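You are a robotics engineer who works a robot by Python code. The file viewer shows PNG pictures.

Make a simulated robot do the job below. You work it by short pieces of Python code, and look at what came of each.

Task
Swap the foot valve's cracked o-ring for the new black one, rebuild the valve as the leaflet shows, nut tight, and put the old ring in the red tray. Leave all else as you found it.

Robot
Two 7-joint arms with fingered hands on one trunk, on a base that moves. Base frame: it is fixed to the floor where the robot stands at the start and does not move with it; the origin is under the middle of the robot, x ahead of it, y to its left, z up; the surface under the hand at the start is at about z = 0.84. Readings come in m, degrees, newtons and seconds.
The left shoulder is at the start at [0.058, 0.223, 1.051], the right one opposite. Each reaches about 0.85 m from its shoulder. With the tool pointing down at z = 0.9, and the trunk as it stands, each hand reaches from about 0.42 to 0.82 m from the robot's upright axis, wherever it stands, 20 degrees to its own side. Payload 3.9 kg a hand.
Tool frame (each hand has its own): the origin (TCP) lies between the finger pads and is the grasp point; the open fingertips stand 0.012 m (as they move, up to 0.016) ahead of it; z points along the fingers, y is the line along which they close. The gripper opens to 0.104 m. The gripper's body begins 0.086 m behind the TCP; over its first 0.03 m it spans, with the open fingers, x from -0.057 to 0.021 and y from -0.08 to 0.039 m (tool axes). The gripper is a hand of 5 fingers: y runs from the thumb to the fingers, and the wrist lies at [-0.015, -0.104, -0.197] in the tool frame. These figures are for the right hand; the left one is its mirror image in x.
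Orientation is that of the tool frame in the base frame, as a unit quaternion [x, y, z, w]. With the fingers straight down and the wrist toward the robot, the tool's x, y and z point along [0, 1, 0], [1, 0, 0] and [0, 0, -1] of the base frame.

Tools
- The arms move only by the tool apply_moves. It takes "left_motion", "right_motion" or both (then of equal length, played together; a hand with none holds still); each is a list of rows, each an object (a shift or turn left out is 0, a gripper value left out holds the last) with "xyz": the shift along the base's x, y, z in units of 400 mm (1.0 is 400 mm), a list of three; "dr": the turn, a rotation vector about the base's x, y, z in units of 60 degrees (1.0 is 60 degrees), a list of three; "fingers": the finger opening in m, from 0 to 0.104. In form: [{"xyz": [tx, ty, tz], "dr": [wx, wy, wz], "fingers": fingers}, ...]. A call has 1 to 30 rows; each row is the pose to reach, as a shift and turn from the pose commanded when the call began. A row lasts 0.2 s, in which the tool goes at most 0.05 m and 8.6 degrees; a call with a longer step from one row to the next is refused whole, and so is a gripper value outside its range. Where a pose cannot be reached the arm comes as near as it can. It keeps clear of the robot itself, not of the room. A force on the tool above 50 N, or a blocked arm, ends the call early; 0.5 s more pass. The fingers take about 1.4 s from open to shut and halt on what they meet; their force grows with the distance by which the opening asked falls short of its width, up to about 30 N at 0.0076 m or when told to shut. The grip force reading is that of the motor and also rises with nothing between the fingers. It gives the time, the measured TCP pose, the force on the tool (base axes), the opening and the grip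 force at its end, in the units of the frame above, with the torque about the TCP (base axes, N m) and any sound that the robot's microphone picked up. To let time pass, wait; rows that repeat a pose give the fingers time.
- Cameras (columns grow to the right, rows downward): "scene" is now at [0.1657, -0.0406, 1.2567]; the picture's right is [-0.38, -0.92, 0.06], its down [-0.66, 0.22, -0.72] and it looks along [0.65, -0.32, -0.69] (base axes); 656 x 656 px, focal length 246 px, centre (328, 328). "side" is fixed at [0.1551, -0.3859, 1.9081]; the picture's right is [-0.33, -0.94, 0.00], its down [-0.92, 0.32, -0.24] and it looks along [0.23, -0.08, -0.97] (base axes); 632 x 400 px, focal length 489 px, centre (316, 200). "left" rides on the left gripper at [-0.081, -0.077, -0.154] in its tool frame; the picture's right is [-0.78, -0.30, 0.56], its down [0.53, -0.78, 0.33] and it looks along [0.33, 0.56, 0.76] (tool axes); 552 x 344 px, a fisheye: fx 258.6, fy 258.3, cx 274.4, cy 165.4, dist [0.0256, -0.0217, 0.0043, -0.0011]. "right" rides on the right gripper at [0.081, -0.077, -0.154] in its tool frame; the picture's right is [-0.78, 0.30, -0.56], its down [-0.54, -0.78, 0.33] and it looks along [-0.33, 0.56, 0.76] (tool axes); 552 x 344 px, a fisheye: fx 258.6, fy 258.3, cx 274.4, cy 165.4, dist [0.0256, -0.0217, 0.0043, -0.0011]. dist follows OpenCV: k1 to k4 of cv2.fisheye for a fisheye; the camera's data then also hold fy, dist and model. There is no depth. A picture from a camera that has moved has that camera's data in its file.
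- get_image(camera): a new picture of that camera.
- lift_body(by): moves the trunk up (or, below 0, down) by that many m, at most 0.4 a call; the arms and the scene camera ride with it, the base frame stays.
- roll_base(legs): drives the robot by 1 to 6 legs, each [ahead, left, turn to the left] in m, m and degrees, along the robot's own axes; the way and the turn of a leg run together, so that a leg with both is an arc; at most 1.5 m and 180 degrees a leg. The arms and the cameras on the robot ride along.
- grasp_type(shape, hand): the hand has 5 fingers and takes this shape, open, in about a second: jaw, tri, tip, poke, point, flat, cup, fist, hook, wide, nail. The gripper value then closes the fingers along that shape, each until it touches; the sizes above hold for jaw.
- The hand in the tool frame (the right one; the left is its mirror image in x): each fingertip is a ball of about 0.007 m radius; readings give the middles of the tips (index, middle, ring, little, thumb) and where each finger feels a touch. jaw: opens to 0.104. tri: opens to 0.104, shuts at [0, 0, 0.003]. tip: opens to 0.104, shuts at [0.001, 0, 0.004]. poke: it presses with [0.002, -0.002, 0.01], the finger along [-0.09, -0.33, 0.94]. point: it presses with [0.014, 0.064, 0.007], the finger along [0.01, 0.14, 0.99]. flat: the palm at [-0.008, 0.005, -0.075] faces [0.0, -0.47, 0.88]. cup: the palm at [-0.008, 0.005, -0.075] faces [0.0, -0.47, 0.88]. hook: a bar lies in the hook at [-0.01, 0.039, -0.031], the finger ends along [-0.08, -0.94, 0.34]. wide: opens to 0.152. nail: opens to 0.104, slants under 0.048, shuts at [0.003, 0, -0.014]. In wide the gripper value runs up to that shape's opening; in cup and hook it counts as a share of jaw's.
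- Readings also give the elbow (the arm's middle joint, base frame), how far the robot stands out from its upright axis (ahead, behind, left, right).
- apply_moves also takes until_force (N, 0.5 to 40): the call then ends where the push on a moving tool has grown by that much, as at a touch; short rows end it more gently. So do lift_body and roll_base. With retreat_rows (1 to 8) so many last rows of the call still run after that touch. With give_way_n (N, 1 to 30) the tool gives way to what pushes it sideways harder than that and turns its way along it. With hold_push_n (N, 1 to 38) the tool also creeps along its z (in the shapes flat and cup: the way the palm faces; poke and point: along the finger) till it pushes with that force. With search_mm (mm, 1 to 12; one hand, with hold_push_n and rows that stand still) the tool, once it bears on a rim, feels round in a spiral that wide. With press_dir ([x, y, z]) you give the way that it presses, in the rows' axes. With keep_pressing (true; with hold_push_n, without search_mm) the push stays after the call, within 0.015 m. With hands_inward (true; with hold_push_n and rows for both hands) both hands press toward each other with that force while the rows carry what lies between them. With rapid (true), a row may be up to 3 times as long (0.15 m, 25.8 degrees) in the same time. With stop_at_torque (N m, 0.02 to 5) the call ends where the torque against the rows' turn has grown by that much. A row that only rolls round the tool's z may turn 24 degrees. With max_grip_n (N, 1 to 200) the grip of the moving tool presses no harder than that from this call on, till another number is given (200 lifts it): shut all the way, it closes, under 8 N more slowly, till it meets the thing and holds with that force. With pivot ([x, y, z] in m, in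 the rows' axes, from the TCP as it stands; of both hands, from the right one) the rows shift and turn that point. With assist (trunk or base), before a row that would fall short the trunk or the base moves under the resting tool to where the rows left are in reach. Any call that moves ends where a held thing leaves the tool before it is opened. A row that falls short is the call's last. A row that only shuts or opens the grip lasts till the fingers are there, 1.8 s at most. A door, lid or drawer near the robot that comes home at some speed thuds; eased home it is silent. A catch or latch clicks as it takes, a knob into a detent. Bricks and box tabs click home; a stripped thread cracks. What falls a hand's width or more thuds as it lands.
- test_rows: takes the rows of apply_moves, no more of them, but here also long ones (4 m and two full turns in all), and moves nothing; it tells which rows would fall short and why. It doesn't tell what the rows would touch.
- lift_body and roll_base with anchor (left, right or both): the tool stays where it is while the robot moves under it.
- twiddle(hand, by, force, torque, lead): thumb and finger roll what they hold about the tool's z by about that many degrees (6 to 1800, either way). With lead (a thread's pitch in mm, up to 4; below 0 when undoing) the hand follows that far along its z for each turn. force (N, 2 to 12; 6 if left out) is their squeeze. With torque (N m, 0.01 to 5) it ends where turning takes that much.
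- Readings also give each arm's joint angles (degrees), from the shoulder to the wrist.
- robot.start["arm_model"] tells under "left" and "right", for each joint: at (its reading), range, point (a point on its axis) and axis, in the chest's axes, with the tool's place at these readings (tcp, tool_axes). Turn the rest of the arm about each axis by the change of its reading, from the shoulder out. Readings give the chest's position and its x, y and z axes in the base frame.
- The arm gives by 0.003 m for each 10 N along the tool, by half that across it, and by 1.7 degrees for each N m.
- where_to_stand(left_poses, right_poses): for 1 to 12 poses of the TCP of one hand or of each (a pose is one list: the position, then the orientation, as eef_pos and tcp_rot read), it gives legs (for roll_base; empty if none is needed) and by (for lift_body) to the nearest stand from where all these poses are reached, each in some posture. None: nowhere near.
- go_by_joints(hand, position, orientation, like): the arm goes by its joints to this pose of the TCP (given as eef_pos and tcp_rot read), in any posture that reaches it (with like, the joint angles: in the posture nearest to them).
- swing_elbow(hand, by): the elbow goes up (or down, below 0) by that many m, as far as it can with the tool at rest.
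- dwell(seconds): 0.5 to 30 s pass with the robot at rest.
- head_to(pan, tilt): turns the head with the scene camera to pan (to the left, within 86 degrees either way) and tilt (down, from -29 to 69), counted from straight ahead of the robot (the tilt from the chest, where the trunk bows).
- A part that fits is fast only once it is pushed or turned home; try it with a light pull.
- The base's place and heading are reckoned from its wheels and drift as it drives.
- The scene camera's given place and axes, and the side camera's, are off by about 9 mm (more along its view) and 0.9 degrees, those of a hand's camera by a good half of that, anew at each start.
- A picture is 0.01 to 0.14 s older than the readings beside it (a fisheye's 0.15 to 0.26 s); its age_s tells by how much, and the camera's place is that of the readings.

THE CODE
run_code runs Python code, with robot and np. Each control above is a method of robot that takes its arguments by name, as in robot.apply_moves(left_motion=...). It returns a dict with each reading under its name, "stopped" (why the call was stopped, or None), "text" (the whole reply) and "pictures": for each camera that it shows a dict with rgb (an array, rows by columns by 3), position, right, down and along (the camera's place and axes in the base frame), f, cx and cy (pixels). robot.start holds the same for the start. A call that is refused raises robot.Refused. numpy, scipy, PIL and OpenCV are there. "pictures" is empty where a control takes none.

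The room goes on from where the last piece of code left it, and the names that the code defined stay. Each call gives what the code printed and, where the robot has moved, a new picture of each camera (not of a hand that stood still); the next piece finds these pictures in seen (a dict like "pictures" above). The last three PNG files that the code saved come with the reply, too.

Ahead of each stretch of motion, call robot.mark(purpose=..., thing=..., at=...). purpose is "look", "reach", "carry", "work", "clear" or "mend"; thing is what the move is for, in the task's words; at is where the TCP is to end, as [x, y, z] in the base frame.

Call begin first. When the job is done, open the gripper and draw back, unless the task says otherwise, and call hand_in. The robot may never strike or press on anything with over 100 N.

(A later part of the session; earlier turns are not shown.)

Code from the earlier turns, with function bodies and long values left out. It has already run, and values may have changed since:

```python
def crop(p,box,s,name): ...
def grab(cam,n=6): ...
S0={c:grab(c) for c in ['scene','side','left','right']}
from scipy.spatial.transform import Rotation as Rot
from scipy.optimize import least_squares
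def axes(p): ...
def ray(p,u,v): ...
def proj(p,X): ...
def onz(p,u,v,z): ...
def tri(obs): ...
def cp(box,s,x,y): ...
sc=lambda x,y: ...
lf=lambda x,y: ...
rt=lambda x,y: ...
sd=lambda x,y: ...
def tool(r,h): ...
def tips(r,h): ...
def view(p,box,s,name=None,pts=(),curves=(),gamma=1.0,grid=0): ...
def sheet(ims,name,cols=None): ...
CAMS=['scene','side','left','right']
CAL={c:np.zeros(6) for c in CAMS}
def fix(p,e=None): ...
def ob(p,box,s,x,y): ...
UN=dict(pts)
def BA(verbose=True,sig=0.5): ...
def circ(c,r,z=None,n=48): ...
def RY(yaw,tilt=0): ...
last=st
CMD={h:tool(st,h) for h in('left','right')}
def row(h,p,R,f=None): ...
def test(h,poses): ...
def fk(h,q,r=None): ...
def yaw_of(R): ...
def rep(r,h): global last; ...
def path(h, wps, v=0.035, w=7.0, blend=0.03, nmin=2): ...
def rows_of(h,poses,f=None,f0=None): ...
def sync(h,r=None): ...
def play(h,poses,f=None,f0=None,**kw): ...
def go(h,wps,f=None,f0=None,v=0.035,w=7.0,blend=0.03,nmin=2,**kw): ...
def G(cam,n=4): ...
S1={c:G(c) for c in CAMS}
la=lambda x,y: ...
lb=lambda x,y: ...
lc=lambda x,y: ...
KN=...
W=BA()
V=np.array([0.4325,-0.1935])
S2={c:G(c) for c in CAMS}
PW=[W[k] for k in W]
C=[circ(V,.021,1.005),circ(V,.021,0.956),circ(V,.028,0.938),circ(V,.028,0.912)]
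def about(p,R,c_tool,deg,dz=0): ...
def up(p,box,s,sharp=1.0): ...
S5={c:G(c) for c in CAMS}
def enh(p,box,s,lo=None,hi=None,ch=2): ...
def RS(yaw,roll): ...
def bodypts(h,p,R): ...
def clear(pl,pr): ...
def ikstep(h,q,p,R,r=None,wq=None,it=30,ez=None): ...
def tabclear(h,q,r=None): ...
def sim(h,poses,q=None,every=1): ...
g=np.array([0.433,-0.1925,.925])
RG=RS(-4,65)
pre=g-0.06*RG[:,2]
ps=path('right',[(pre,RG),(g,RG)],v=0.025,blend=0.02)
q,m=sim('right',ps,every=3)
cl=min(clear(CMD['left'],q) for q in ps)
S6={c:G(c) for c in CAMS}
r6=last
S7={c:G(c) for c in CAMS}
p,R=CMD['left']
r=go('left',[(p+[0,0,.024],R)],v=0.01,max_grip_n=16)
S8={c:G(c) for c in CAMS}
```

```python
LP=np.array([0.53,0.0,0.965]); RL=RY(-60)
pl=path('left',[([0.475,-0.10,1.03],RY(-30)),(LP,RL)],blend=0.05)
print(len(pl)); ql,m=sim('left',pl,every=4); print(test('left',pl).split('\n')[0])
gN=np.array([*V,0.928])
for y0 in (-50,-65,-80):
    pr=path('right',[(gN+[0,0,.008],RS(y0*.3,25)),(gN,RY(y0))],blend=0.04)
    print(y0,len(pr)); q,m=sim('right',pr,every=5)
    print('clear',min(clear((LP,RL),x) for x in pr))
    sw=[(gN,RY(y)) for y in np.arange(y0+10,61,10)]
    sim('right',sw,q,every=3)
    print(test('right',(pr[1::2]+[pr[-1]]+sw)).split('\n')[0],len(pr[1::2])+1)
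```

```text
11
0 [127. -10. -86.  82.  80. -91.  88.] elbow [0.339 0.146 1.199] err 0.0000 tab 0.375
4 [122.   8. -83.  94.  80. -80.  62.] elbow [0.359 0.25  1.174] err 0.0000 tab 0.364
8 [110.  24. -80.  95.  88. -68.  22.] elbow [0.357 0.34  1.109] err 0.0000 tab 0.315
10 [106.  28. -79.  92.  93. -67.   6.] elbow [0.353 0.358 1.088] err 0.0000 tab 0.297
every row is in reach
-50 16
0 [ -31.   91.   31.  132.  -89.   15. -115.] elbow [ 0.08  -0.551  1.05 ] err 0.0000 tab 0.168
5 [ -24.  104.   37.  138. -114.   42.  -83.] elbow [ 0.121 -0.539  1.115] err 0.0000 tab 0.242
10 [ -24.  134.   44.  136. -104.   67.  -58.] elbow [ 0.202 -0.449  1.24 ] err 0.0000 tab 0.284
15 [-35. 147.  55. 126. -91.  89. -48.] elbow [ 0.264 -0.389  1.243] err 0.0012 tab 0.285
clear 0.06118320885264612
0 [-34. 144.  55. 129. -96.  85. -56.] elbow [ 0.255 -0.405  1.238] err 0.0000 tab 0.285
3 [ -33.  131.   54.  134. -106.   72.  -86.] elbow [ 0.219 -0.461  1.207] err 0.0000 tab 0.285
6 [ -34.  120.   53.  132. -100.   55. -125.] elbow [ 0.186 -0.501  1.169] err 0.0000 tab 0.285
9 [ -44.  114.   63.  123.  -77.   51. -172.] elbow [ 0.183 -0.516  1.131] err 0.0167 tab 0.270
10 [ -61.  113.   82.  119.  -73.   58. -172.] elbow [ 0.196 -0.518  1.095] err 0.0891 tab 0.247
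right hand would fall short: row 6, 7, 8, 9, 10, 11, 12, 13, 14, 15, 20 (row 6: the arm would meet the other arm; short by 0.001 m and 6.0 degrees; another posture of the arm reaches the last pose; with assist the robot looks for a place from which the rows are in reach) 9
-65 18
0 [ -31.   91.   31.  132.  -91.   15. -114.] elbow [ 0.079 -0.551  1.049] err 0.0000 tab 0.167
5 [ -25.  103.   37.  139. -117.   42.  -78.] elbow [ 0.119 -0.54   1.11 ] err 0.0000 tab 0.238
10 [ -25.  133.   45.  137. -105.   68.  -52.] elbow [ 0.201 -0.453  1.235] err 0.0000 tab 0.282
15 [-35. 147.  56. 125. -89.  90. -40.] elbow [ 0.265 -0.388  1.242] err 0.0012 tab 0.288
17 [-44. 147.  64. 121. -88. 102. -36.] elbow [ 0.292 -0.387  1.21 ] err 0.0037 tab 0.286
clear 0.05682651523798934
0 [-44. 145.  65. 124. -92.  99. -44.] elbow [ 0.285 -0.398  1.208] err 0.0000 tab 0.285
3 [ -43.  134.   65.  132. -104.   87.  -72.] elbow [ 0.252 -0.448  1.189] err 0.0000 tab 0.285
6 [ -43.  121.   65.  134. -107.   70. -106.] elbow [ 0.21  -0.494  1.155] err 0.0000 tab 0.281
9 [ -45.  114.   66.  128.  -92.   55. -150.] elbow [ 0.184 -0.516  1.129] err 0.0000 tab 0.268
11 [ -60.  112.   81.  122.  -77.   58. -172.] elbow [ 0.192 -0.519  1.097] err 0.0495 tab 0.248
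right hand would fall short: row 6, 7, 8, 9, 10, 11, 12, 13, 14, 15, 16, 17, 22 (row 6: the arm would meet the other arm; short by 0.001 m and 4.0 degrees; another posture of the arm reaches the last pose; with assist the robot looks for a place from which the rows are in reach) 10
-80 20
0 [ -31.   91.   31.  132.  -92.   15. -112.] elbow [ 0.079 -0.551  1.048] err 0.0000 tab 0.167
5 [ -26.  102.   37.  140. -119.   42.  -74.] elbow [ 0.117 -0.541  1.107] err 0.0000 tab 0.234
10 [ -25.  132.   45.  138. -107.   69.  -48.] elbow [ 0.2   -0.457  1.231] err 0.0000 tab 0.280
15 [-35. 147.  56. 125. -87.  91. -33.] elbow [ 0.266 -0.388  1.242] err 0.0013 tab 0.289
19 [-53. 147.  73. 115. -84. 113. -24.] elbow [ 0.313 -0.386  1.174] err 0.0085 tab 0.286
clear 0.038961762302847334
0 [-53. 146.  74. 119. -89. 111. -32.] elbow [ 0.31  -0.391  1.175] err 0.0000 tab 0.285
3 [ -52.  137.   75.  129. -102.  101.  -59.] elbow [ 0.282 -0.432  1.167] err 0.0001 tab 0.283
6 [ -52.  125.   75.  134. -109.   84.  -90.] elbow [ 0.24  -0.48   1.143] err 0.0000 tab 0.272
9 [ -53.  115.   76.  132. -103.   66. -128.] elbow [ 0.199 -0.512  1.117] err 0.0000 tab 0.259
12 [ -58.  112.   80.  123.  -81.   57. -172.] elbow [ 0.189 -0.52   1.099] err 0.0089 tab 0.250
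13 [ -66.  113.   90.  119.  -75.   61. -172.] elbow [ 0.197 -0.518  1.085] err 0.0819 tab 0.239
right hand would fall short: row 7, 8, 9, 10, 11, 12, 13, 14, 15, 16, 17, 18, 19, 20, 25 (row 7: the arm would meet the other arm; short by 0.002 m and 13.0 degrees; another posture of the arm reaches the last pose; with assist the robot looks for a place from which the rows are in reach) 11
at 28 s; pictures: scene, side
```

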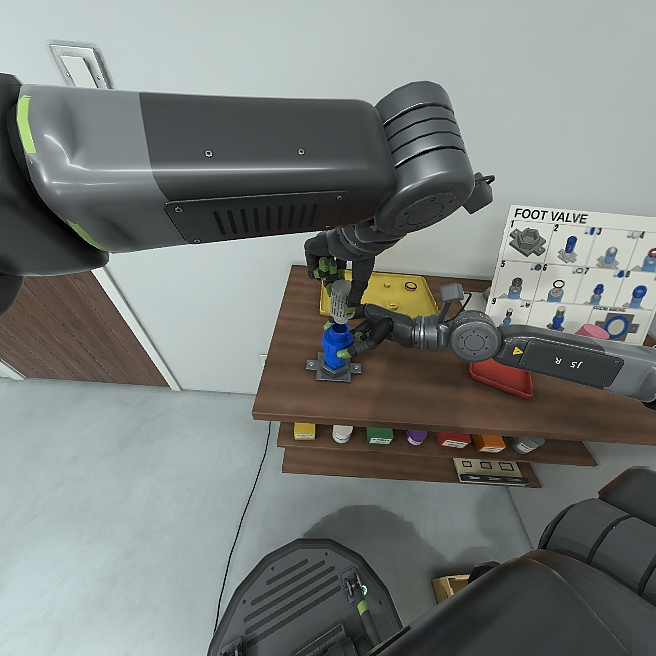

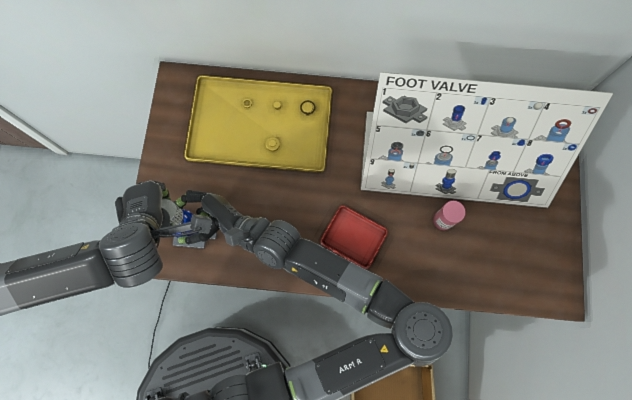

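```python
def play2(pl,pr,fl=None,fr=None,dry=False,**kw):
    n=max(len(pl),len(pr)); pl=pl+[pl[-1]]*(n-len(pl)); pr=pr+[pr[-1]]*(n-len(pr))
    ex=lambda f:(list(f)+[f[-1]]*(n-len(f))) if isinstance(f,list) else [f]*n
    fl,fr=ex(fl),ex(fr)
    A=dict(left_motion=[row('left',*q,f) for q,f in zip(pl,fl)],right_motion=[row('right',*q,f) for q,f in zip(pr,fr)])
    if dry:
        print('n',n,'clear',[round(float(clear(a,b)),3) for a,b in zip(pl,pr)]); return robot.test_rows(**A)['text']
    r=robot.apply_moves(**A,**kw); rep(r,['left','right'])
    if r['stopped']: sync('left'); sync('right')
    else: CMD['left']=pl[-1]; CMD['right']=pr[-1]
    return r
LEFT_UP=CMD['left']
p,R=CMD['right']
pr0=path('right',[(gN+[0,0,.008],RS(-20,25)),(gN,RY(-65))],blend=0.04)
pr=[(p+[0,0,-.001],R),(p+[0,0,-.002],R),(p+[0,0,-.002],R),(p+[0,0,-.002],R),(p+[0,0,-.001],R)]+pr0
fr=[None,None,0.065,0.08,0.082]
t=play2(pl,pr,None,fr,dry=True); print(t)
if t.startswith('every row'):
    robot.mark(purpose='reach',thing='nut',at=gN.tolist())
    r=play2(pl,pr,None,fr); print(r['right_joint angles'],r['right_elbow'])
```

```text
n 23 clear [0.067, 0.076, 0.09, 0.109, 0.123, 0.129, 0.135, 0.142, 0.15, 0.159, 0.167, 0.167, 0.148, 0.129, 0.112, 0.098, 0.087, 0.079, 0.074, 0.072, 0.072, 0.064, 0.057]
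every row is in reach
left fingertips at the last pose, as now bent (base frame): [[0.535, -0.024, 0.962], [0.548, -0.013, 0.962], [0.549, 0.017, 1.032], [0.559, 0.024, 1.037], [0.515, 0.024, 0.963]]
right fingertips at the last pose, as now bent (base frame): [[0.451, -0.216, 0.925], [0.437, -0.225, 0.925], [0.407, -0.198, 0.995], [0.395, -0.202, 1.0], [0.417, -0.162, 0.926]]
left t 34.0 p [0.5302 0.0011 0.9646] yaw -59.6 z [-0.0047 -0.0054 -1.    ] F [-0.3, 0.0, 0.2] T [0.0, 0.04, 0.01] w 0.0312 g 16.2 stop None
right t 34.0 p [ 0.4296 -0.1904  0.9291] yaw -64.8 z [-0.0059 -0.0013 -1.    ] F [-0.5, 0.3, -1.4] T [-0.03, -0.03, 0.02] w 0.0828 g 0.0 stop None
   ['left_touch: [[-0.0083, 0.0192, 0.004], [0.0066, 0.017, 0.0038], -, -, [0.0, -0.0205, 0.0026]]', "left joints allow a turn about the tool's z of: [90.0, -160.0]", "right joints allow a turn about the tool's z of: [10.0, -110.0]", 'stops so far: 1']
[-46.8, 146.6, 68.6, 121.3, -87.9, 105.6, -35.9] [0.3001, -0.3894, 1.1984]
at 34 s; pictures: scene, right, left, side
```

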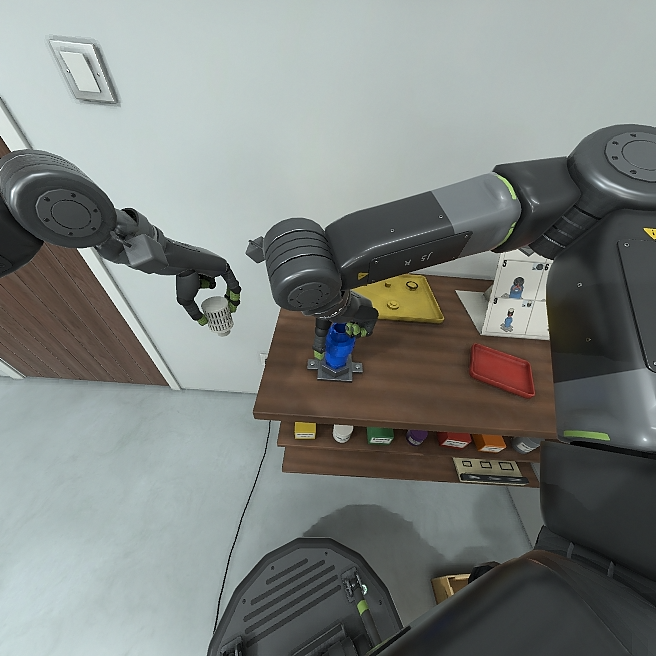

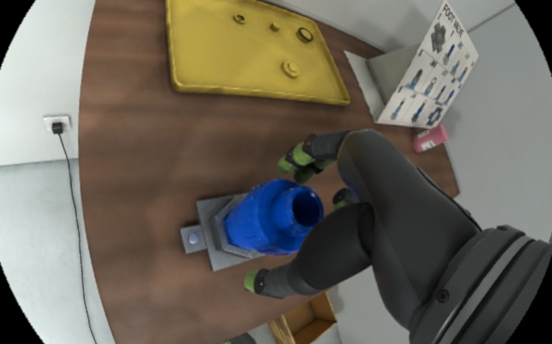

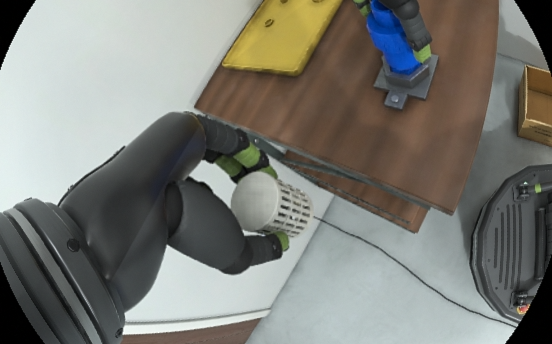

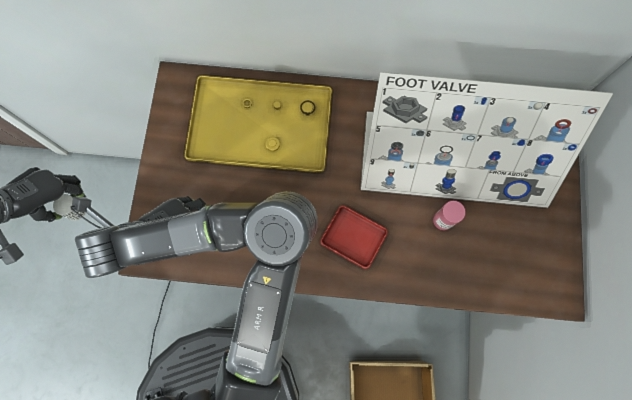

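```python
S9={c:G(c) for c in CAMS}; r9=last
C=[circ(V,.0157,0.956),circ(V,.0125,0.956),circ(V,.0275,0.938),circ(V,.0275,0.912)]
T=tips(last,'right')
view(fix(S9['right']),(170,130,350,310),6,'a.png',pts=list(T)+PW,curves=C,gamma=.75)
sheet([view(fix(S9['scene']),(300,300,380,390),9,pts=list(T)+PW,curves=C,gamma=.75),view(fix(S9['left']),(345,0,455,115),7,pts=list(T)+PW,curves=C,gamma=.75)],'b.png')
print(last['chest position'],last['chest axes'])
```

```text
[0.0213, -0.0007, 1.0531] [[0.9849, 0.0001, -0.1729], [0.0, 1.0, 0.0003], [0.1729, -0.0003, 0.9849]]
at 34 s; pictures: a.png, b.png
```

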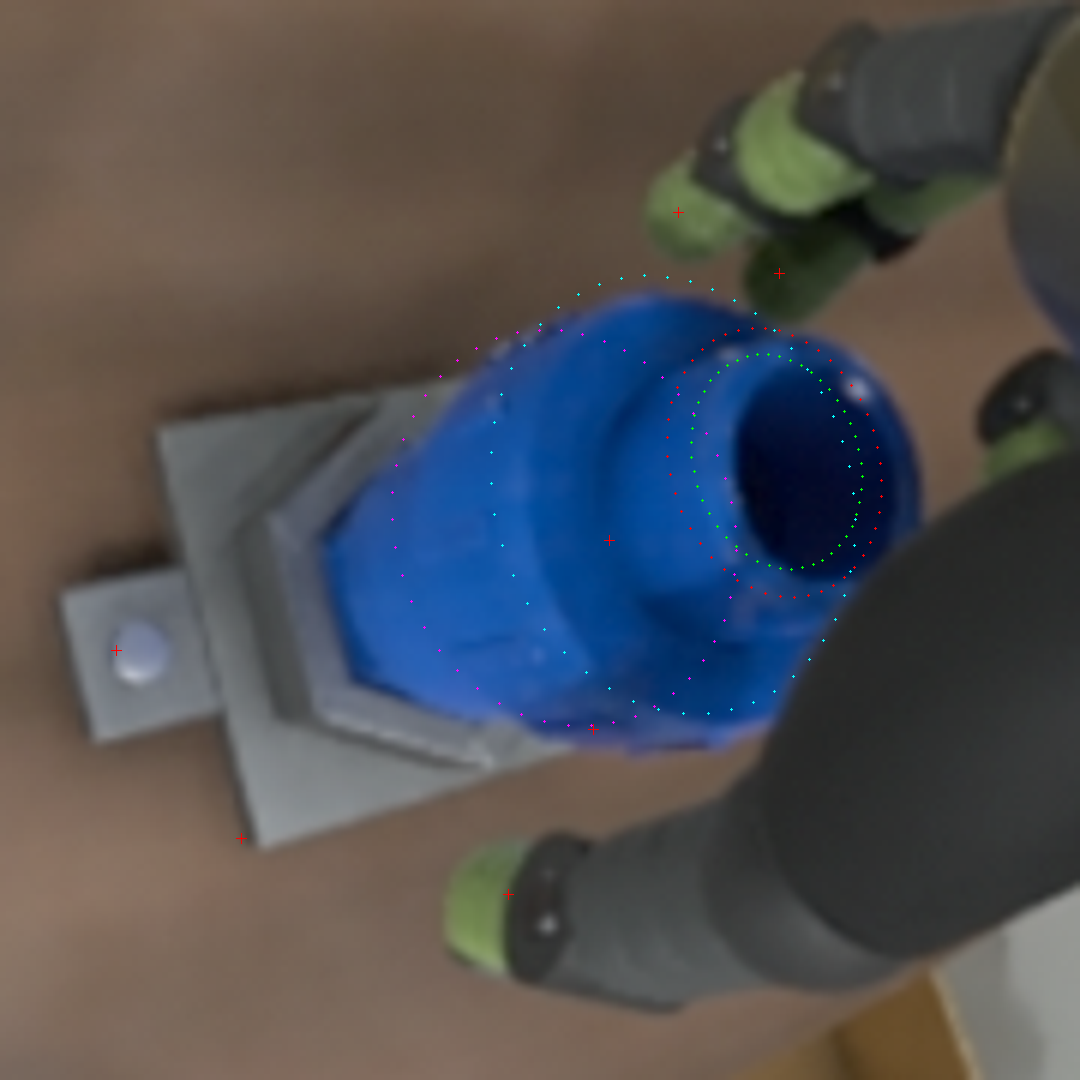

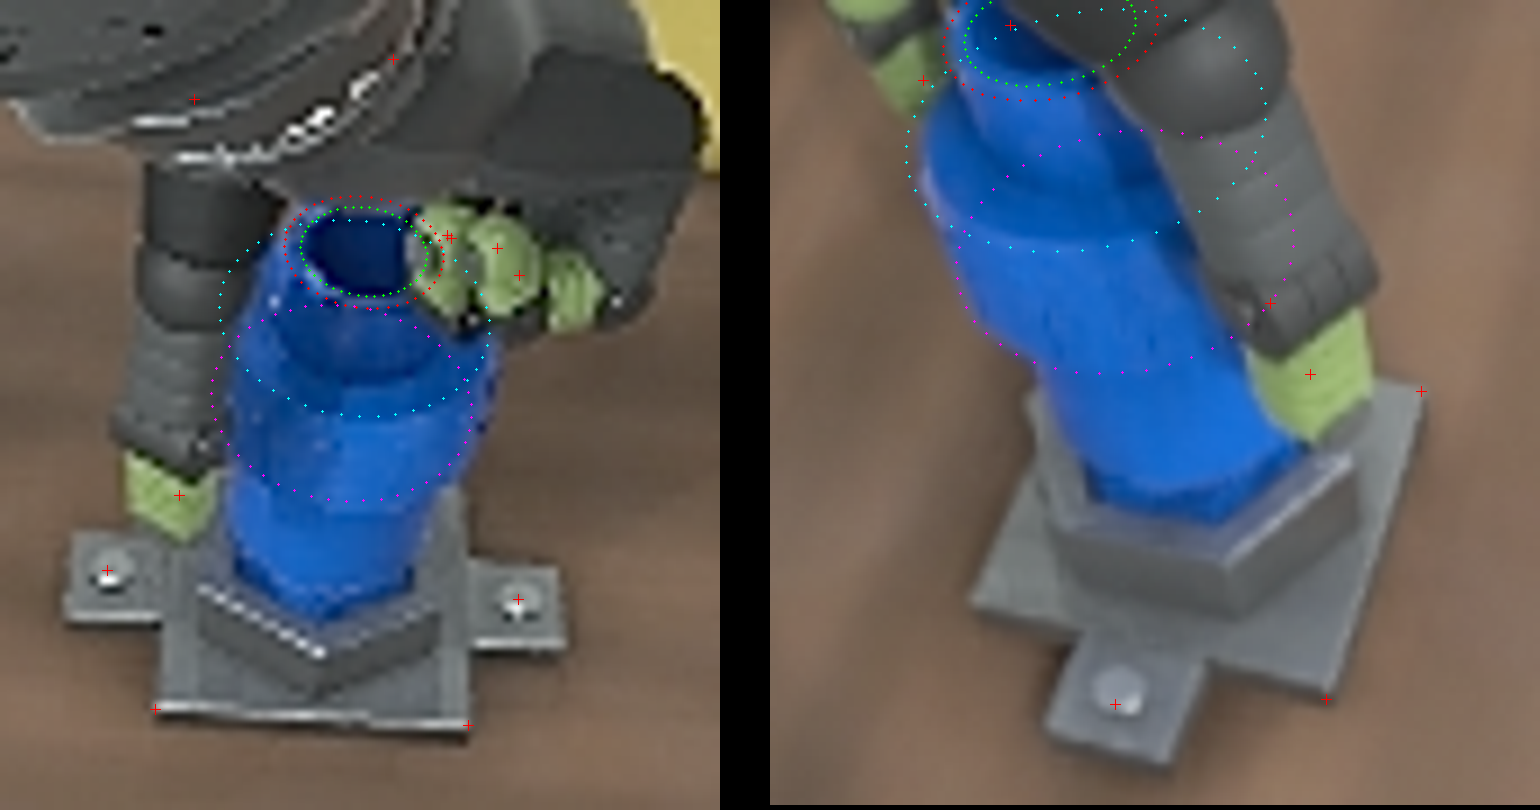

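```python
PW=[W[k] for k in W]
sheet([view(fix(S9['right']),(160,0,400,135),6,pts=PW,gamma=.8)],'a.png')
sheet([view(fix(S6['right']),(340,35,552,180),6,pts=PW,gamma=.8)],'b.png')
sheet([view(fix(S5['left']),(290,0,530,270),5,pts=PW,gamma=.8)],'c.png')
```

```text
at 34 s; pictures: a.png, b.png, c.png
```

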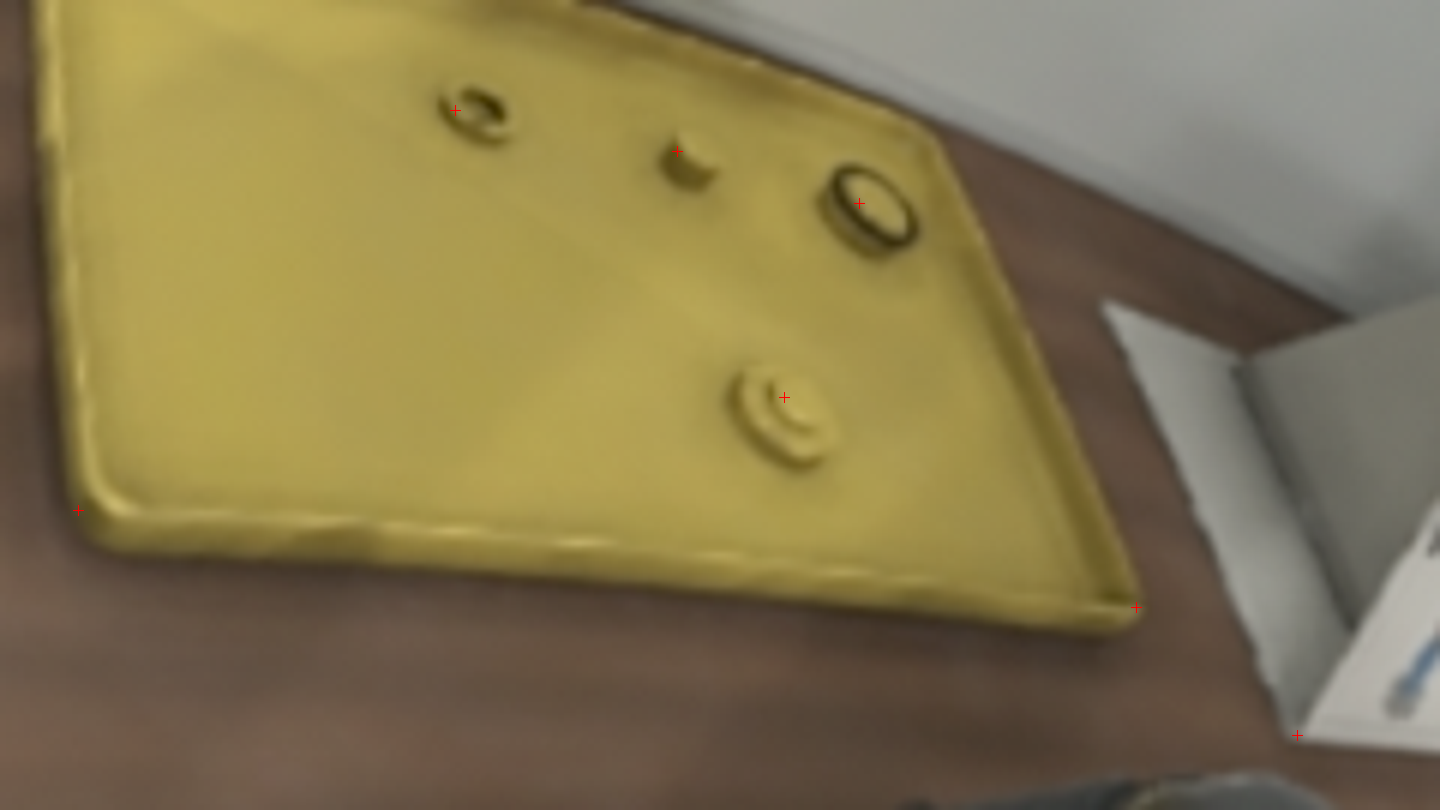

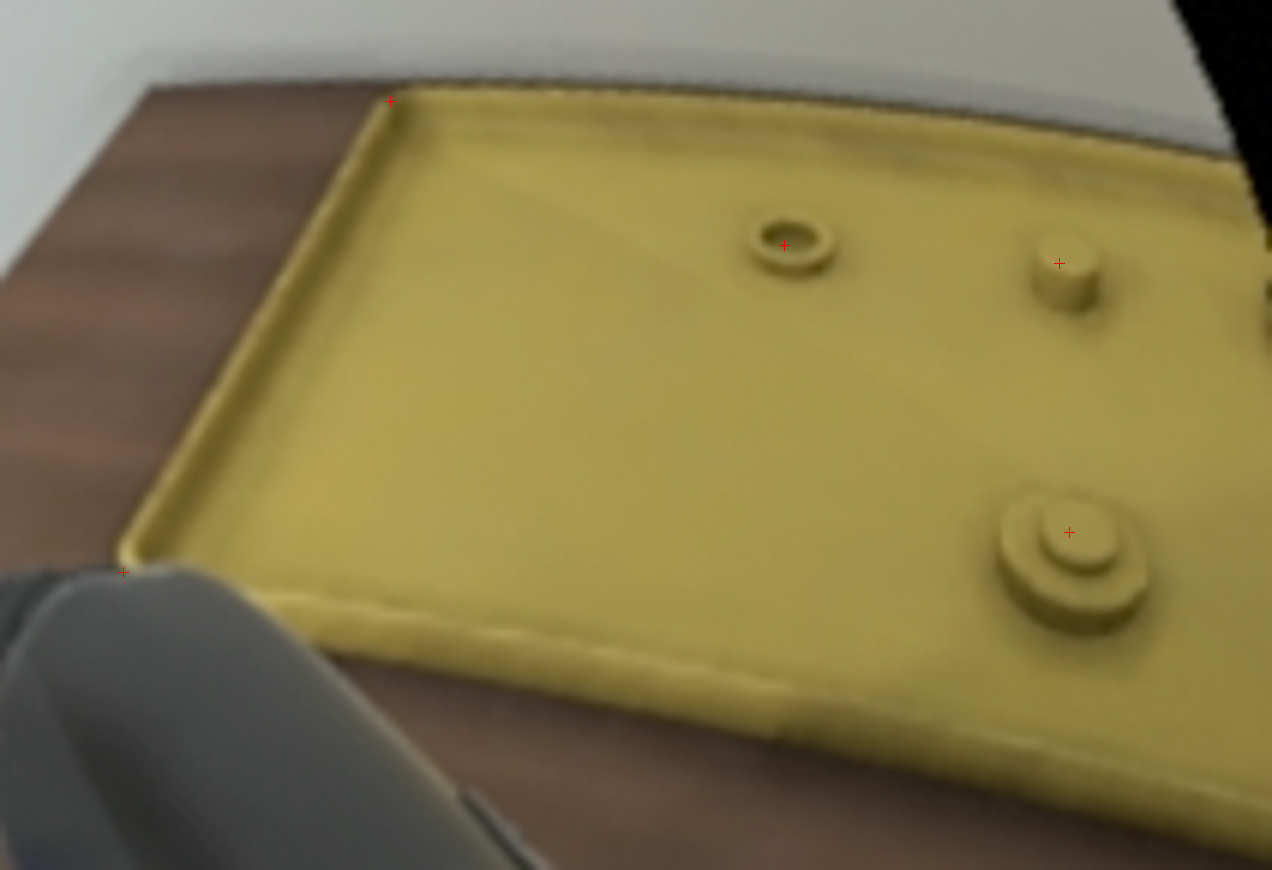

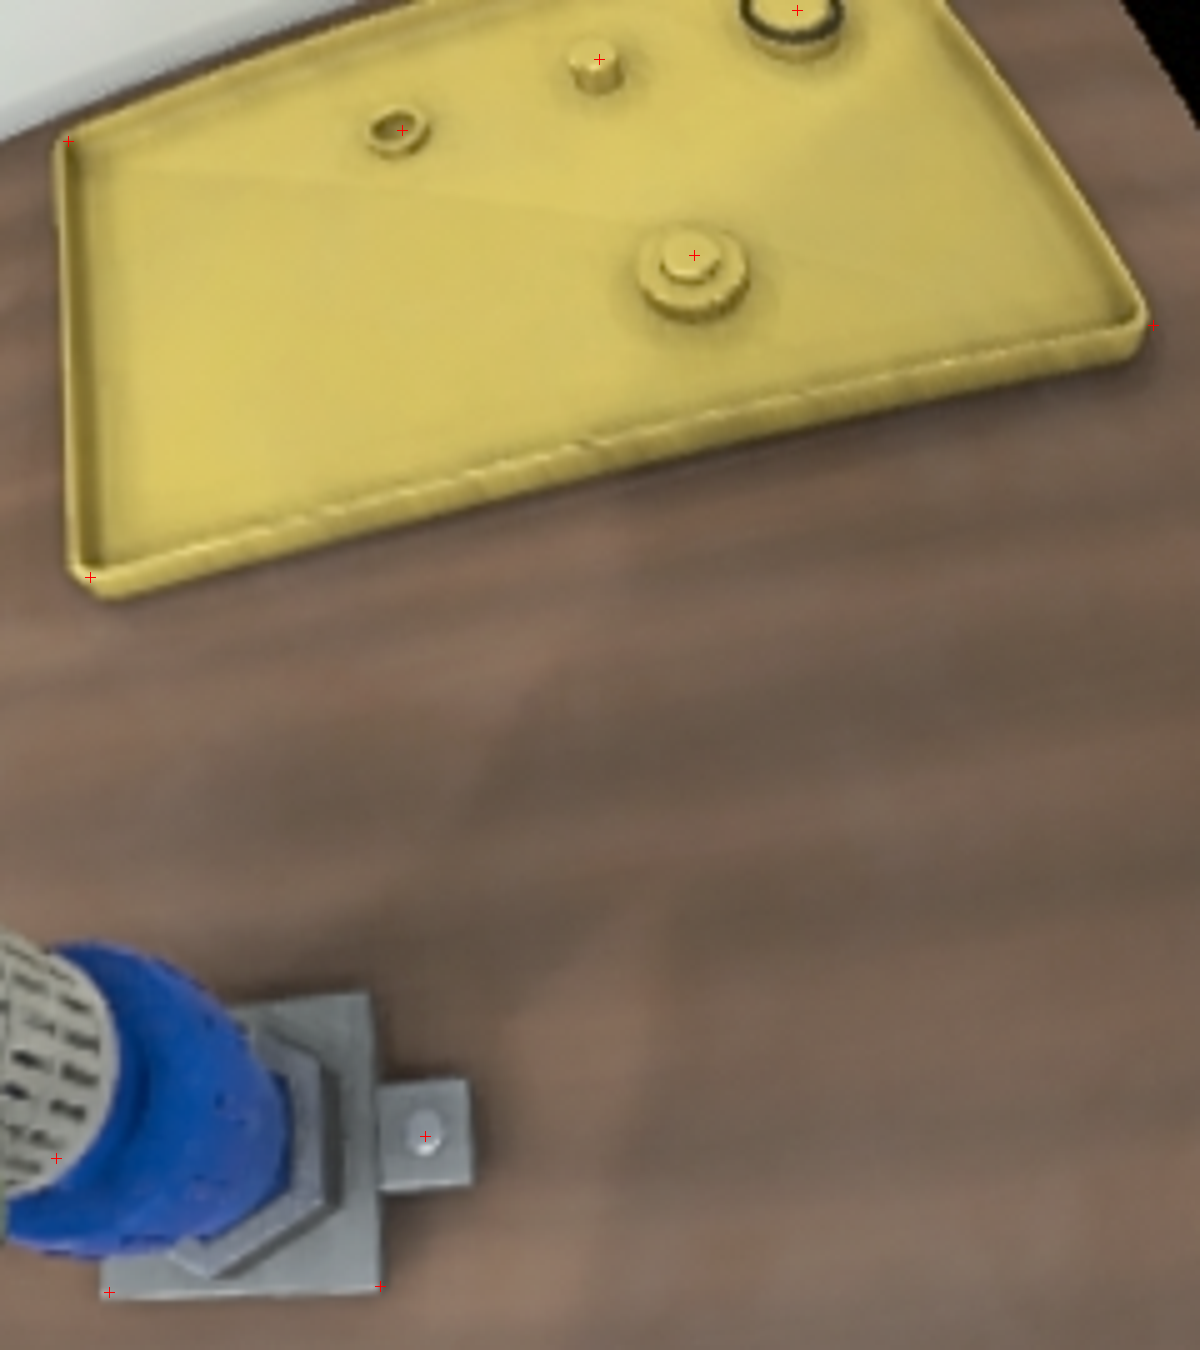

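```python
def add(p,box,s,d,dx=0):
    for k,(x,y) in d.items(): UN.setdefault(k,[]).append(ob(p,box,s,x-dx,y))
add(S9['right'],(160,0),6,{'cup':(477,110),'peg':(697,150),'ring':(874,207),'step':(797,400),'tray FL':(98,505),'tray FR':(1130,606),'leaf FL':(1295,740)})
add(S9['right'],(170,130),6,{'bolt L':(141,650),'plate FL':(260,848),'plate BL':(160,432)})
add(S6['right'],(340,35),6,{'cup':(791,238),'peg':(1065,255),'step':(1080,530),'tray BL':(390,92),'tray FL':(125,560)})
add(S6['right'],(170,100),5,{'plate FR':(775,1028)})
add(S5['left'],(290,0),5,{'cup':(397,127),'peg':(595,58),'ring':(792,10),'step':(690,254),'tray BL':(62,145),'tray FL':(80,570),'tray FR':(1142,315),'bolt R':(424,1132),'plate FL':(102,1298),'plate FR':(378,1292),'plate BR':(368,993)})
add(S9['left'],(345,0),7,{'bolt L':(1118,688),'plate FL':(1332,692),'plate FR':(1425,388),'plate BL':(972,598)},770)
add(S2['left'],(210,130),6,{'bolt R':(850,376),'bolt L':(626,790),'plate FR':(974,510),'plate FL':(805,826),'plate BR':(686,368)})
add(S0['left'],(455,120),8,{'plate FL':(823,918),'plate FR':(1222,848)},776)
add(S0['scene'],(305,290),10,{'plate BL':(131,633),'plate BR':(452,652)})
add(S0['side'],(150,195),11,{'plate BR':(1417,243)},770)
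add(S0['right'],(115,65),9,{'plate BR':(462,716)})
T9=tips(r9,'right')
OWN=[k for k in KN if (k[1][0] is S0['left'] or k[1][0] is S1['left'] or (k[1][0] is S0['right'] and k[1][2]>100))]
KN=[k for k in KN if not any(k is o for o in OWN)]
OWN=[k for k in OWN if k[1][2]<250]   # finger balls only; the thumb's tip is no clean ball
OWN+=[(T9[0],ob(S9['right'],(170,130),6,692,212),.8),(T9[1],ob(S9['right'],(170,130),6,790,275),1.0)]
IMG={}
def fix(p,e=None,ei=None):
    e=CAL[p['cam']] if e is None else e
    if ei is None: ei=IMG.get(id(p),np.zeros(6)) if ei is not False else 0
    A=axes(p); q=dict(p); e=e+ei; q['position']=np.array(p['position'])+A@e[:3]
    B=A@Rot.from_rotvec(e[3:]).as_matrix(); q['right'],q['down'],q['along']=B.T; return q
def BA(verbose=True,sig=0.5):
    names=[n for n in UN if len(UN[n])>1]; X0=[tri([(fix(o[0]),o[1],o[2]) for o in UN[n]])[0] for n in names]
    ims={id(o[0]):o[0] for n in names for o in UN[n] if o[0]['cam']!='side'}; ids=list(ims); n0=24+3*len(names)
    x0=np.concatenate([CAL[c] for c in CAMS]+X0+[IMG.get(i,np.zeros(6)) for i in ids])
    pri={'scene':[.004,.004,.007]+[.009]*3,'side':[.004,.004,.007]+[.009]*3,'left':[.003,.003,.004]+[.0055]*3,'right':[.003,.003,.004]+[.0055]*3}
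    pi=np.array([.0007]*3+[.002]*3)
    byim={}
    for i,n in enumerate(names):
        for p,u,v in UN[n]: byim.setdefault(id(p),(p,[],[])); byim[id(p)][1].append(i); byim[id(p)][2].append((u,v))
    def res(x):
        E={c:x[6*i:6*i+6] for i,c in enumerate(CAMS)}; EI={k:x[n0+6*j:n0+6*j+6] for j,k in enumerate(ids)}
        r=[E[c]/pri[c] for c in CAMS]+[EI[k]/pi for k in ids]; XX=x[24:n0].reshape(-1,3); cache={}
        def F(p,own=False):
            k=(id(p),own)
            if k not in cache: cache[k]=fix(p,E[p['cam']],np.zeros(6) if own else EI.get(id(p),np.zeros(6)))
            return cache[k]
        for X,(p,u,v),s in KN: r.append((proj(F(p),X)-(u,v))/(s*1.3))
        for X,(p,u,v),s in OWN: r.append((proj(F(p,True),X)-(u,v))/s)
        for k,(p,ii,uv) in byim.items(): r.append(((proj(F(p),XX[ii])-np.array(uv))/sig).ravel())
        return np.concatenate(r)
    s=least_squares(res,x0,loss='soft_l1',f_scale=1.5,x_scale=0.003,max_nfev=25)
    for i,c in enumerate(CAMS): CAL[c]=s.x[6*i:6*i+6]
    for j,k in enumerate(ids): IMG[k]=s.x[n0+6*j:n0+6*j+6]
    out={n:s.x[24+3*i:27+3*i] for i,n in enumerate(names)}
    if verbose:
        for c in CAMS: print(c,CAL[c][:3],np.degrees(CAL[c][3:]))
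        for k in ids: print(' img',ims[k]['cam'],(axes(ims[k])@IMG[k][:3]*1000).round(1),np.degrees(IMG[k][3:]).round(2))
        for X,(p,u,v),sg in OWN: print(p['cam'],np.round(proj(fix(p,None,np.zeros(6)),X)-(u,v),1),end=';')
        print()
        for n in names: print(n,out[n],np.round([np.linalg.norm(proj(fix(p),out[n])-(u,v)) for p,u,v in UN[n]],1))
    return out
W=BA()
print((W['bolt L']+W['bolt R'])/2,np.mean([W['plate '+k] for k in('FL','FR','BL','BR')],0))
```

```text
scene [-0.0025  0.0031 -0.0091] [-0.2222  0.5422  0.0252]
side [ 0.0002 -0.0001  0.0016] [0.1833 0.168  0.098 ]
left [ 0.0054  0.0015 -0.0015] [-0.6649  0.4768  0.1627]
right [-0.0022 -0.0051 -0.005 ] [-0.1378 -0.1809 -0.2546]
 img scene [-0.1  0.3 -0.1] [-0.03 -0.01 -0.  ]
 img left [-0.8 -0.4  0.8] [0.03 0.08 0.01]
 img right [-0.6  0.3  0.7] [-0.02 -0.05 -0.04]
 img left [ 0.4 -0.3 -0.2] [-0.13 -0.08 -0.03]
 img right [0.2 0.3 0.2] [ 0.03  0.   -0.04]
 img left [ 0.5  0.  -0.1] [-0.03 -0.06 -0.02]
 img left [ 0.  -0.1  0.2] [ 0.02 -0.01  0.01]
 img left [-0.4 -0.  -0.3] [0.01 0.08 0.06]
 img right [ 0.8  1.  -0.3] [ 0.   -0.06  0.01]
left [ 1.4 -0.3];left [ 1.2 -0.8];left [ 1.3 -0.7];left [1.2 0.6];right [ 1.  -0.3];right [0.  0.4];right [1.1 0.7];left [-1.4 -0.1];left [-0.2  0.2];right [-0.5  0.2];right [-0. -0.];
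strainer top [ 0.4309 -0.1934  1.0066] [1.  0.2 0.2 0.5 0.5]
bolt L [ 0.4506 -0.1508  0.8521] [0.5 0.5 0.5 0.4 0.2 0.4]
bolt R [ 0.411  -0.2355  0.8518] [0.2 0.6 0.7 0.3 0.4 0.2]
plate FL [ 0.4139 -0.1478  0.8481] [0.4 0.3 1.3 0.3 0.7 0.3 0.3 0.3 0.1 0.3]
plate FR [ 0.3853 -0.2101  0.849 ] [0.7 0.3 0.4 0.2 0.5 0.6 0.5 0.2 0.4 0.2]
cup [ 0.6815 -0.4014  0.8485] [0.4 0.2 0.2 0.2 0.3 0.2 0.3]
peg [ 0.6516 -0.4661  0.8543] [0.4 0.3 0.3 0.3 0.3 0.5 0.1 0.3]
step [ 0.5641 -0.4265  0.8563] [0.6 0.2 0.1 0.3 0.2 0.1 0.3 0.1]
ring [ 0.6207 -0.5303  0.8558] [0.2 0.3 0.2 0.3 0.3]
tray FL [ 0.5958 -0.2296  0.8555] [0.6 0.4 1.2 1.3 1.2 0.2 0.6 1.4]
tray FR [ 0.4671 -0.5151  0.8554] [0.5 0.2 1.9 0.6 0.6 0.7]
tray BL [ 0.7806 -0.3124  0.8546] [0.3 0.6 0.7 0.6 0.2 0.5]
red BL [ 0.3737 -0.5249  0.8552] [0.5 0.4 0.4 0.6]
red FL [ 0.3116 -0.4541  0.8573] [0.7 0.5 0.3 0.6]
red FR [ 0.2274 -0.5282  0.8579] [0.6 0.2 0.3 0.6]
red BR [ 0.2879 -0.5984  0.8595] [0.4 0.5]
leaf FL [ 0.3959 -0.5791  0.8471] [0.5 0.2 0.3]
plate BL [ 0.476  -0.1761  0.8504] [0.  0.2 0.6]
plate BR [ 0.448  -0.2392  0.8489] [0.4 0.3 0.3 0.2 0.7]
[ 0.4308 -0.1931  0.852 ] [ 0.4308 -0.1933  0.8491]
at 34 s; pictures: none, as the robot has not moved
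```

```python
V=np.array([0.4308,-0.1932]); PW=[W[k] for k in W]
from scipy.ndimage import map_coordinates, gaussian_filter
def fitcirc(obs,c0,r0,z0,fixr=False,fixz=False,fixc=False):
    # obs: list of (fixed picture, [(u,v)...]) of points on one level circle
    def un(x): return (c0 if fixc else x[:2]),(r0 if fixr else x[2]),(z0 if fixz else x[3])
    def res(x):
        c,r,z=un(x); o=[]
        for p,uv in obs:
            Q=proj(p,circ(c,r,z,720))
            for q in uv:
                d=np.linalg.norm(Q-q,axis=1); i=d.argmin(); t=Q[(i+1)%720]-Q[i-1]; t/=np.linalg.norm(t); e=np.array(q)-Q[i]; o.append(e[0]*t[1]-e[1]*t[0])
        return np.concatenate([o,1e-1*(x-[*c0,r0,z0])])
    s=least_squares(res,[*c0,r0,z0],x_scale=.001,diff_step=1e-4); c,r,z=un(s.x)
    return np.array(c),r,z,float(np.sqrt(np.mean(s.fun[:-4]**2)))
def P_(box,s,L,dx=0,dy=0): return [cp(box,s,x-dx,y-dy) for x,y in L]
bore=[(fix(S9['right']),P_((170,130),6,[(735,445),(752,385),(795,363),(850,395),(885,450),(890,520),(820,580),(770,550),(742,500)])),
      (fix(S9['scene']),P_((300,300),9,[(306,245),(325,218),(360,210),(330,282),(372,296),(405,288)])),
      (fix(S9['left']),P_((345,0),7,[(975,30),(1000,60),(1045,72),(1080,66)],770))]
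print(fitcirc(bore,V,.012,.957))
C=[circ(V,.0157,0.958),circ(V,.012,0.958),circ(V,.0275,0.940),circ(V,.0275,0.914)]
sheet([view(fix(S9['right']),(200,160,340,270),6,pts=PW,curves=C,gamma=.75),view(fix(S9['left']),(345,0,455,115),7,pts=PW,curves=C,gamma=.75)],'a.png')
```

```text
(array([ 0.431 , -0.1934]), np.float64(0.012027731103417712), np.float64(0.9580274859499336), 0.43988029417574653)
at 34 s; pictures: a.png
```

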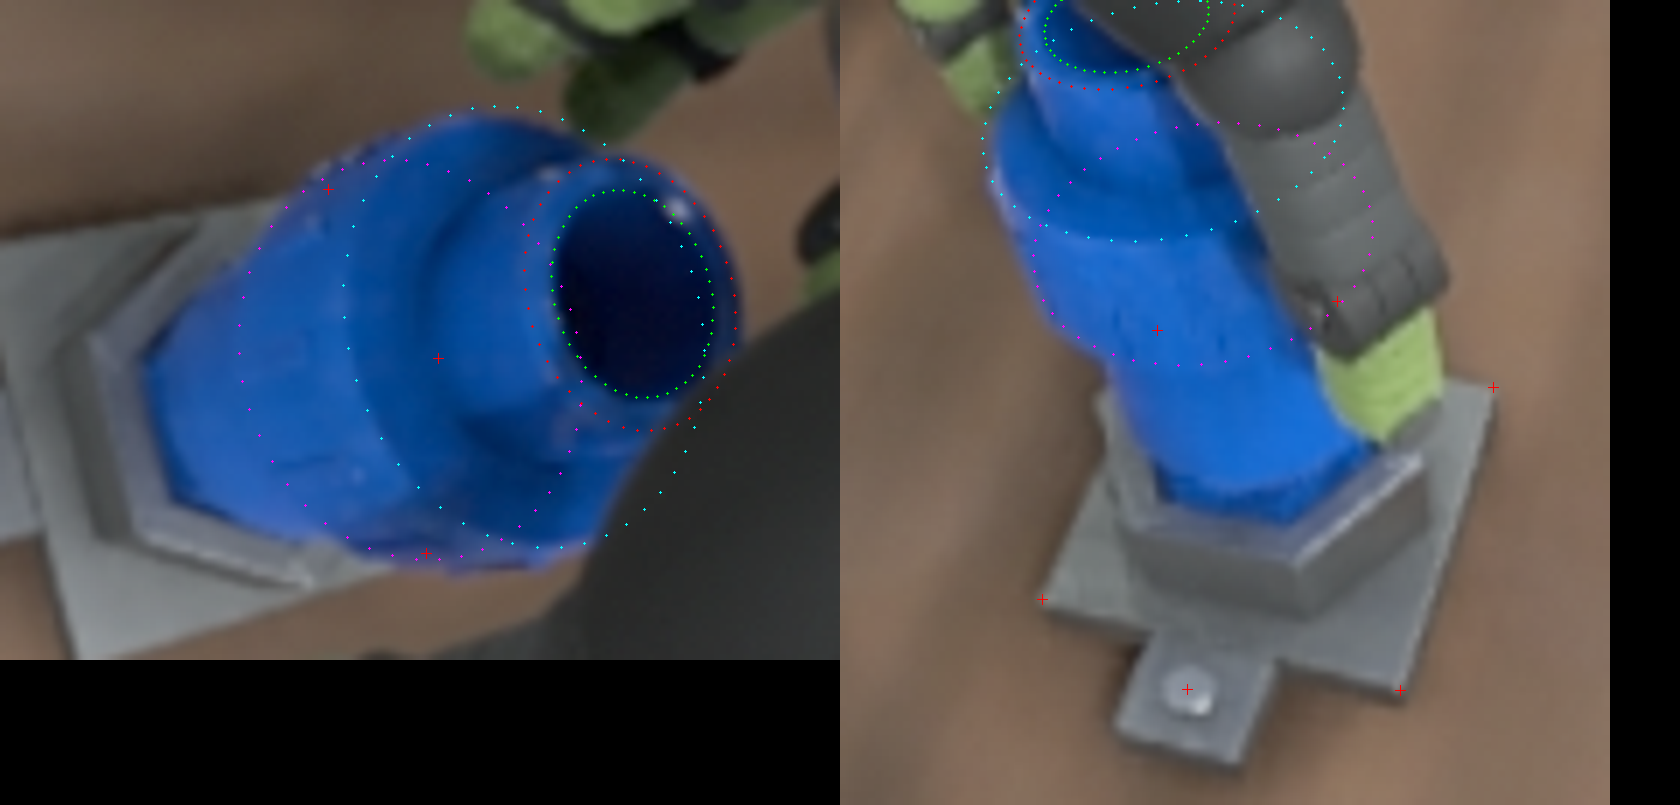

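```python
VZ=np.array([0.4309,-0.1933])
p,R=CMD['right']
tgt=p+np.array([0.0005,-0.0030,0.0005])
r=go('right',[(tgt,RY(-60))],f=0.068,f0=0.082,nmin=3); print(r['right_joint angles'])
```

```text
right t 35.1 p [ 0.4312 -0.1941  0.9295] yaw -59.9 z [-0.0042 -0.0074 -1.    ] F [0.2, -0.2, -1.2] T [-0.01, -0.01, 0.02] w 0.0601 g 0.0 stop None
   ['left_touch: [[-0.0084, 0.0197, 0.0039], [0.0061, 0.0166, 0.0039], -, -, [-0.002, -0.0212, 0.0025]]', "right joints allow a turn about the tool's z of: [10.0, -110.0]", 'stops so far: 1']
[-45.8, 145.3, 67.1, 123.2, -90.6, 103.0, -40.2]
at 35 s; pictures: scene, right, side
```

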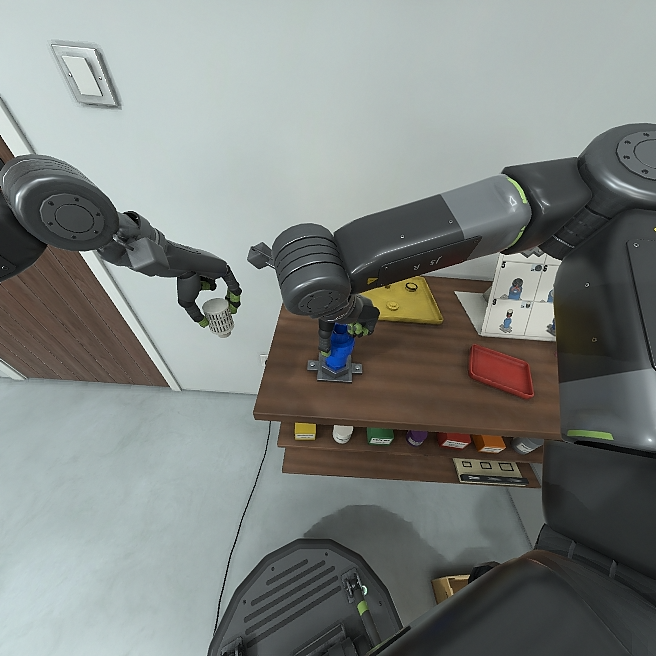

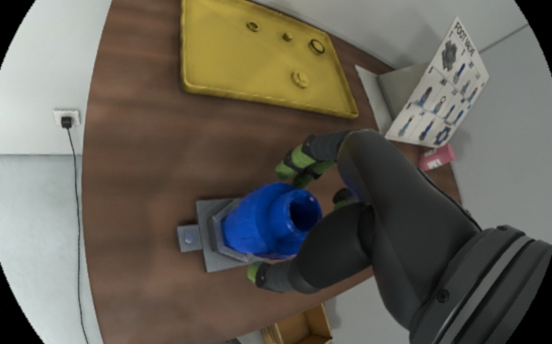

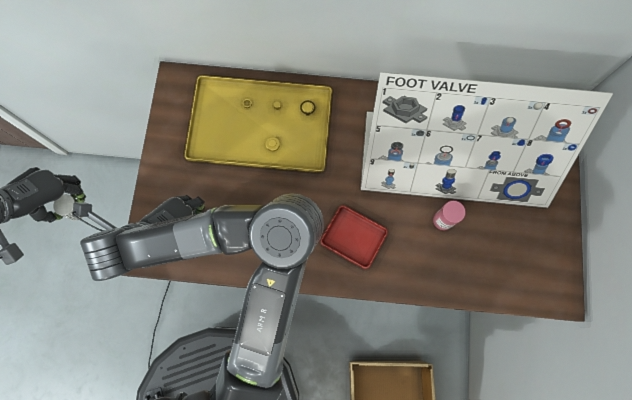

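```python
robot.mark(purpose='work',thing='nut',at=[*VZ.tolist(),0.929])
r=play('right',[CMD['right']],f=0.0,max_grip_n=30); print(r['right_fingertips'])
S10={c:G(c,2) for c in ('right','left','scene')}
p,R=CMD['right']
r=play('right',[(p,RY(-60+a)) for a in(2,5,9,13)]); print(r['right_fingertips'])
S11={c:G(c,2) for c in ('right','left','scene')}
sheet([view(S10['right'],(200,150,340,290),6,gamma=.7),view(S11['right'],(200,150,340,290),6,gamma=.7)],'a.png')
```

```text
right t 36.8 p [ 0.4312 -0.194   0.9294] yaw -59.9 z [-0.0042 -0.0074 -1.    ] F [0.2, 0.1, -0.8] T [0.03, 0.01, 0.0] w 0.0438 g 29.5 stop None
   ['left_mean force: [-0.17, 0.04, 0.16]', 'left_touch: [[-0.0077, 0.0201, 0.0046], [0.007, 0.017, 0.0042], -, -, [-0.0027, -0.0213, 0.0037]]', 'right_mean force: [0.1, 0.17, 0.22]', 'right_touch: [[0.0088, 0.0279, 0.004], [-0.0082, 0.0277, 0.0037], -, -, [0.0007, -0.0279, 0.0031]]', "right joints allow a turn about the tool's z of: [10.0, -110.0]", 'stops so far: 1']
[[0.009, 0.0308, 0.004], [-0.0091, 0.0325, 0.0043], [-0.026, -0.0068, -0.061], [-0.0355, -0.007, -0.0666], [0.0013, -0.0327, 0.0022]]
right t 38.0 p [ 0.4316 -0.1952  0.9286] yaw -47.2 z [-0.0015 -0.007  -1.    ] F [-1.2, -0.8, 0.1] T [0.07, 0.08, -0.17] w 0.0429 g 29.8 stop None
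   ['left_touch: [[-0.008, 0.0201, 0.0037], [0.0058, 0.0168, 0.0037], -, -, [-0.0019, -0.0213, 0.0035]]', 'right_touch: [[0.0068, 0.0284, 0.0041], [-0.0079, 0.0272, 0.004], -, -, [0.0035, -0.0275, 0.0032]]', "right joints allow a turn about the tool's z of: [30.0, -90.0]", 'stops so far: 1']
[[0.009, 0.0312, 0.0051], [-0.0087, 0.0309, 0.0038], [-0.0246, -0.0039, -0.0651], [-0.0375, -0.0055, -0.0695], [0.0031, -0.0314, 0.0033]]
at 38 s; pictures: scene, right, side, a.png
```

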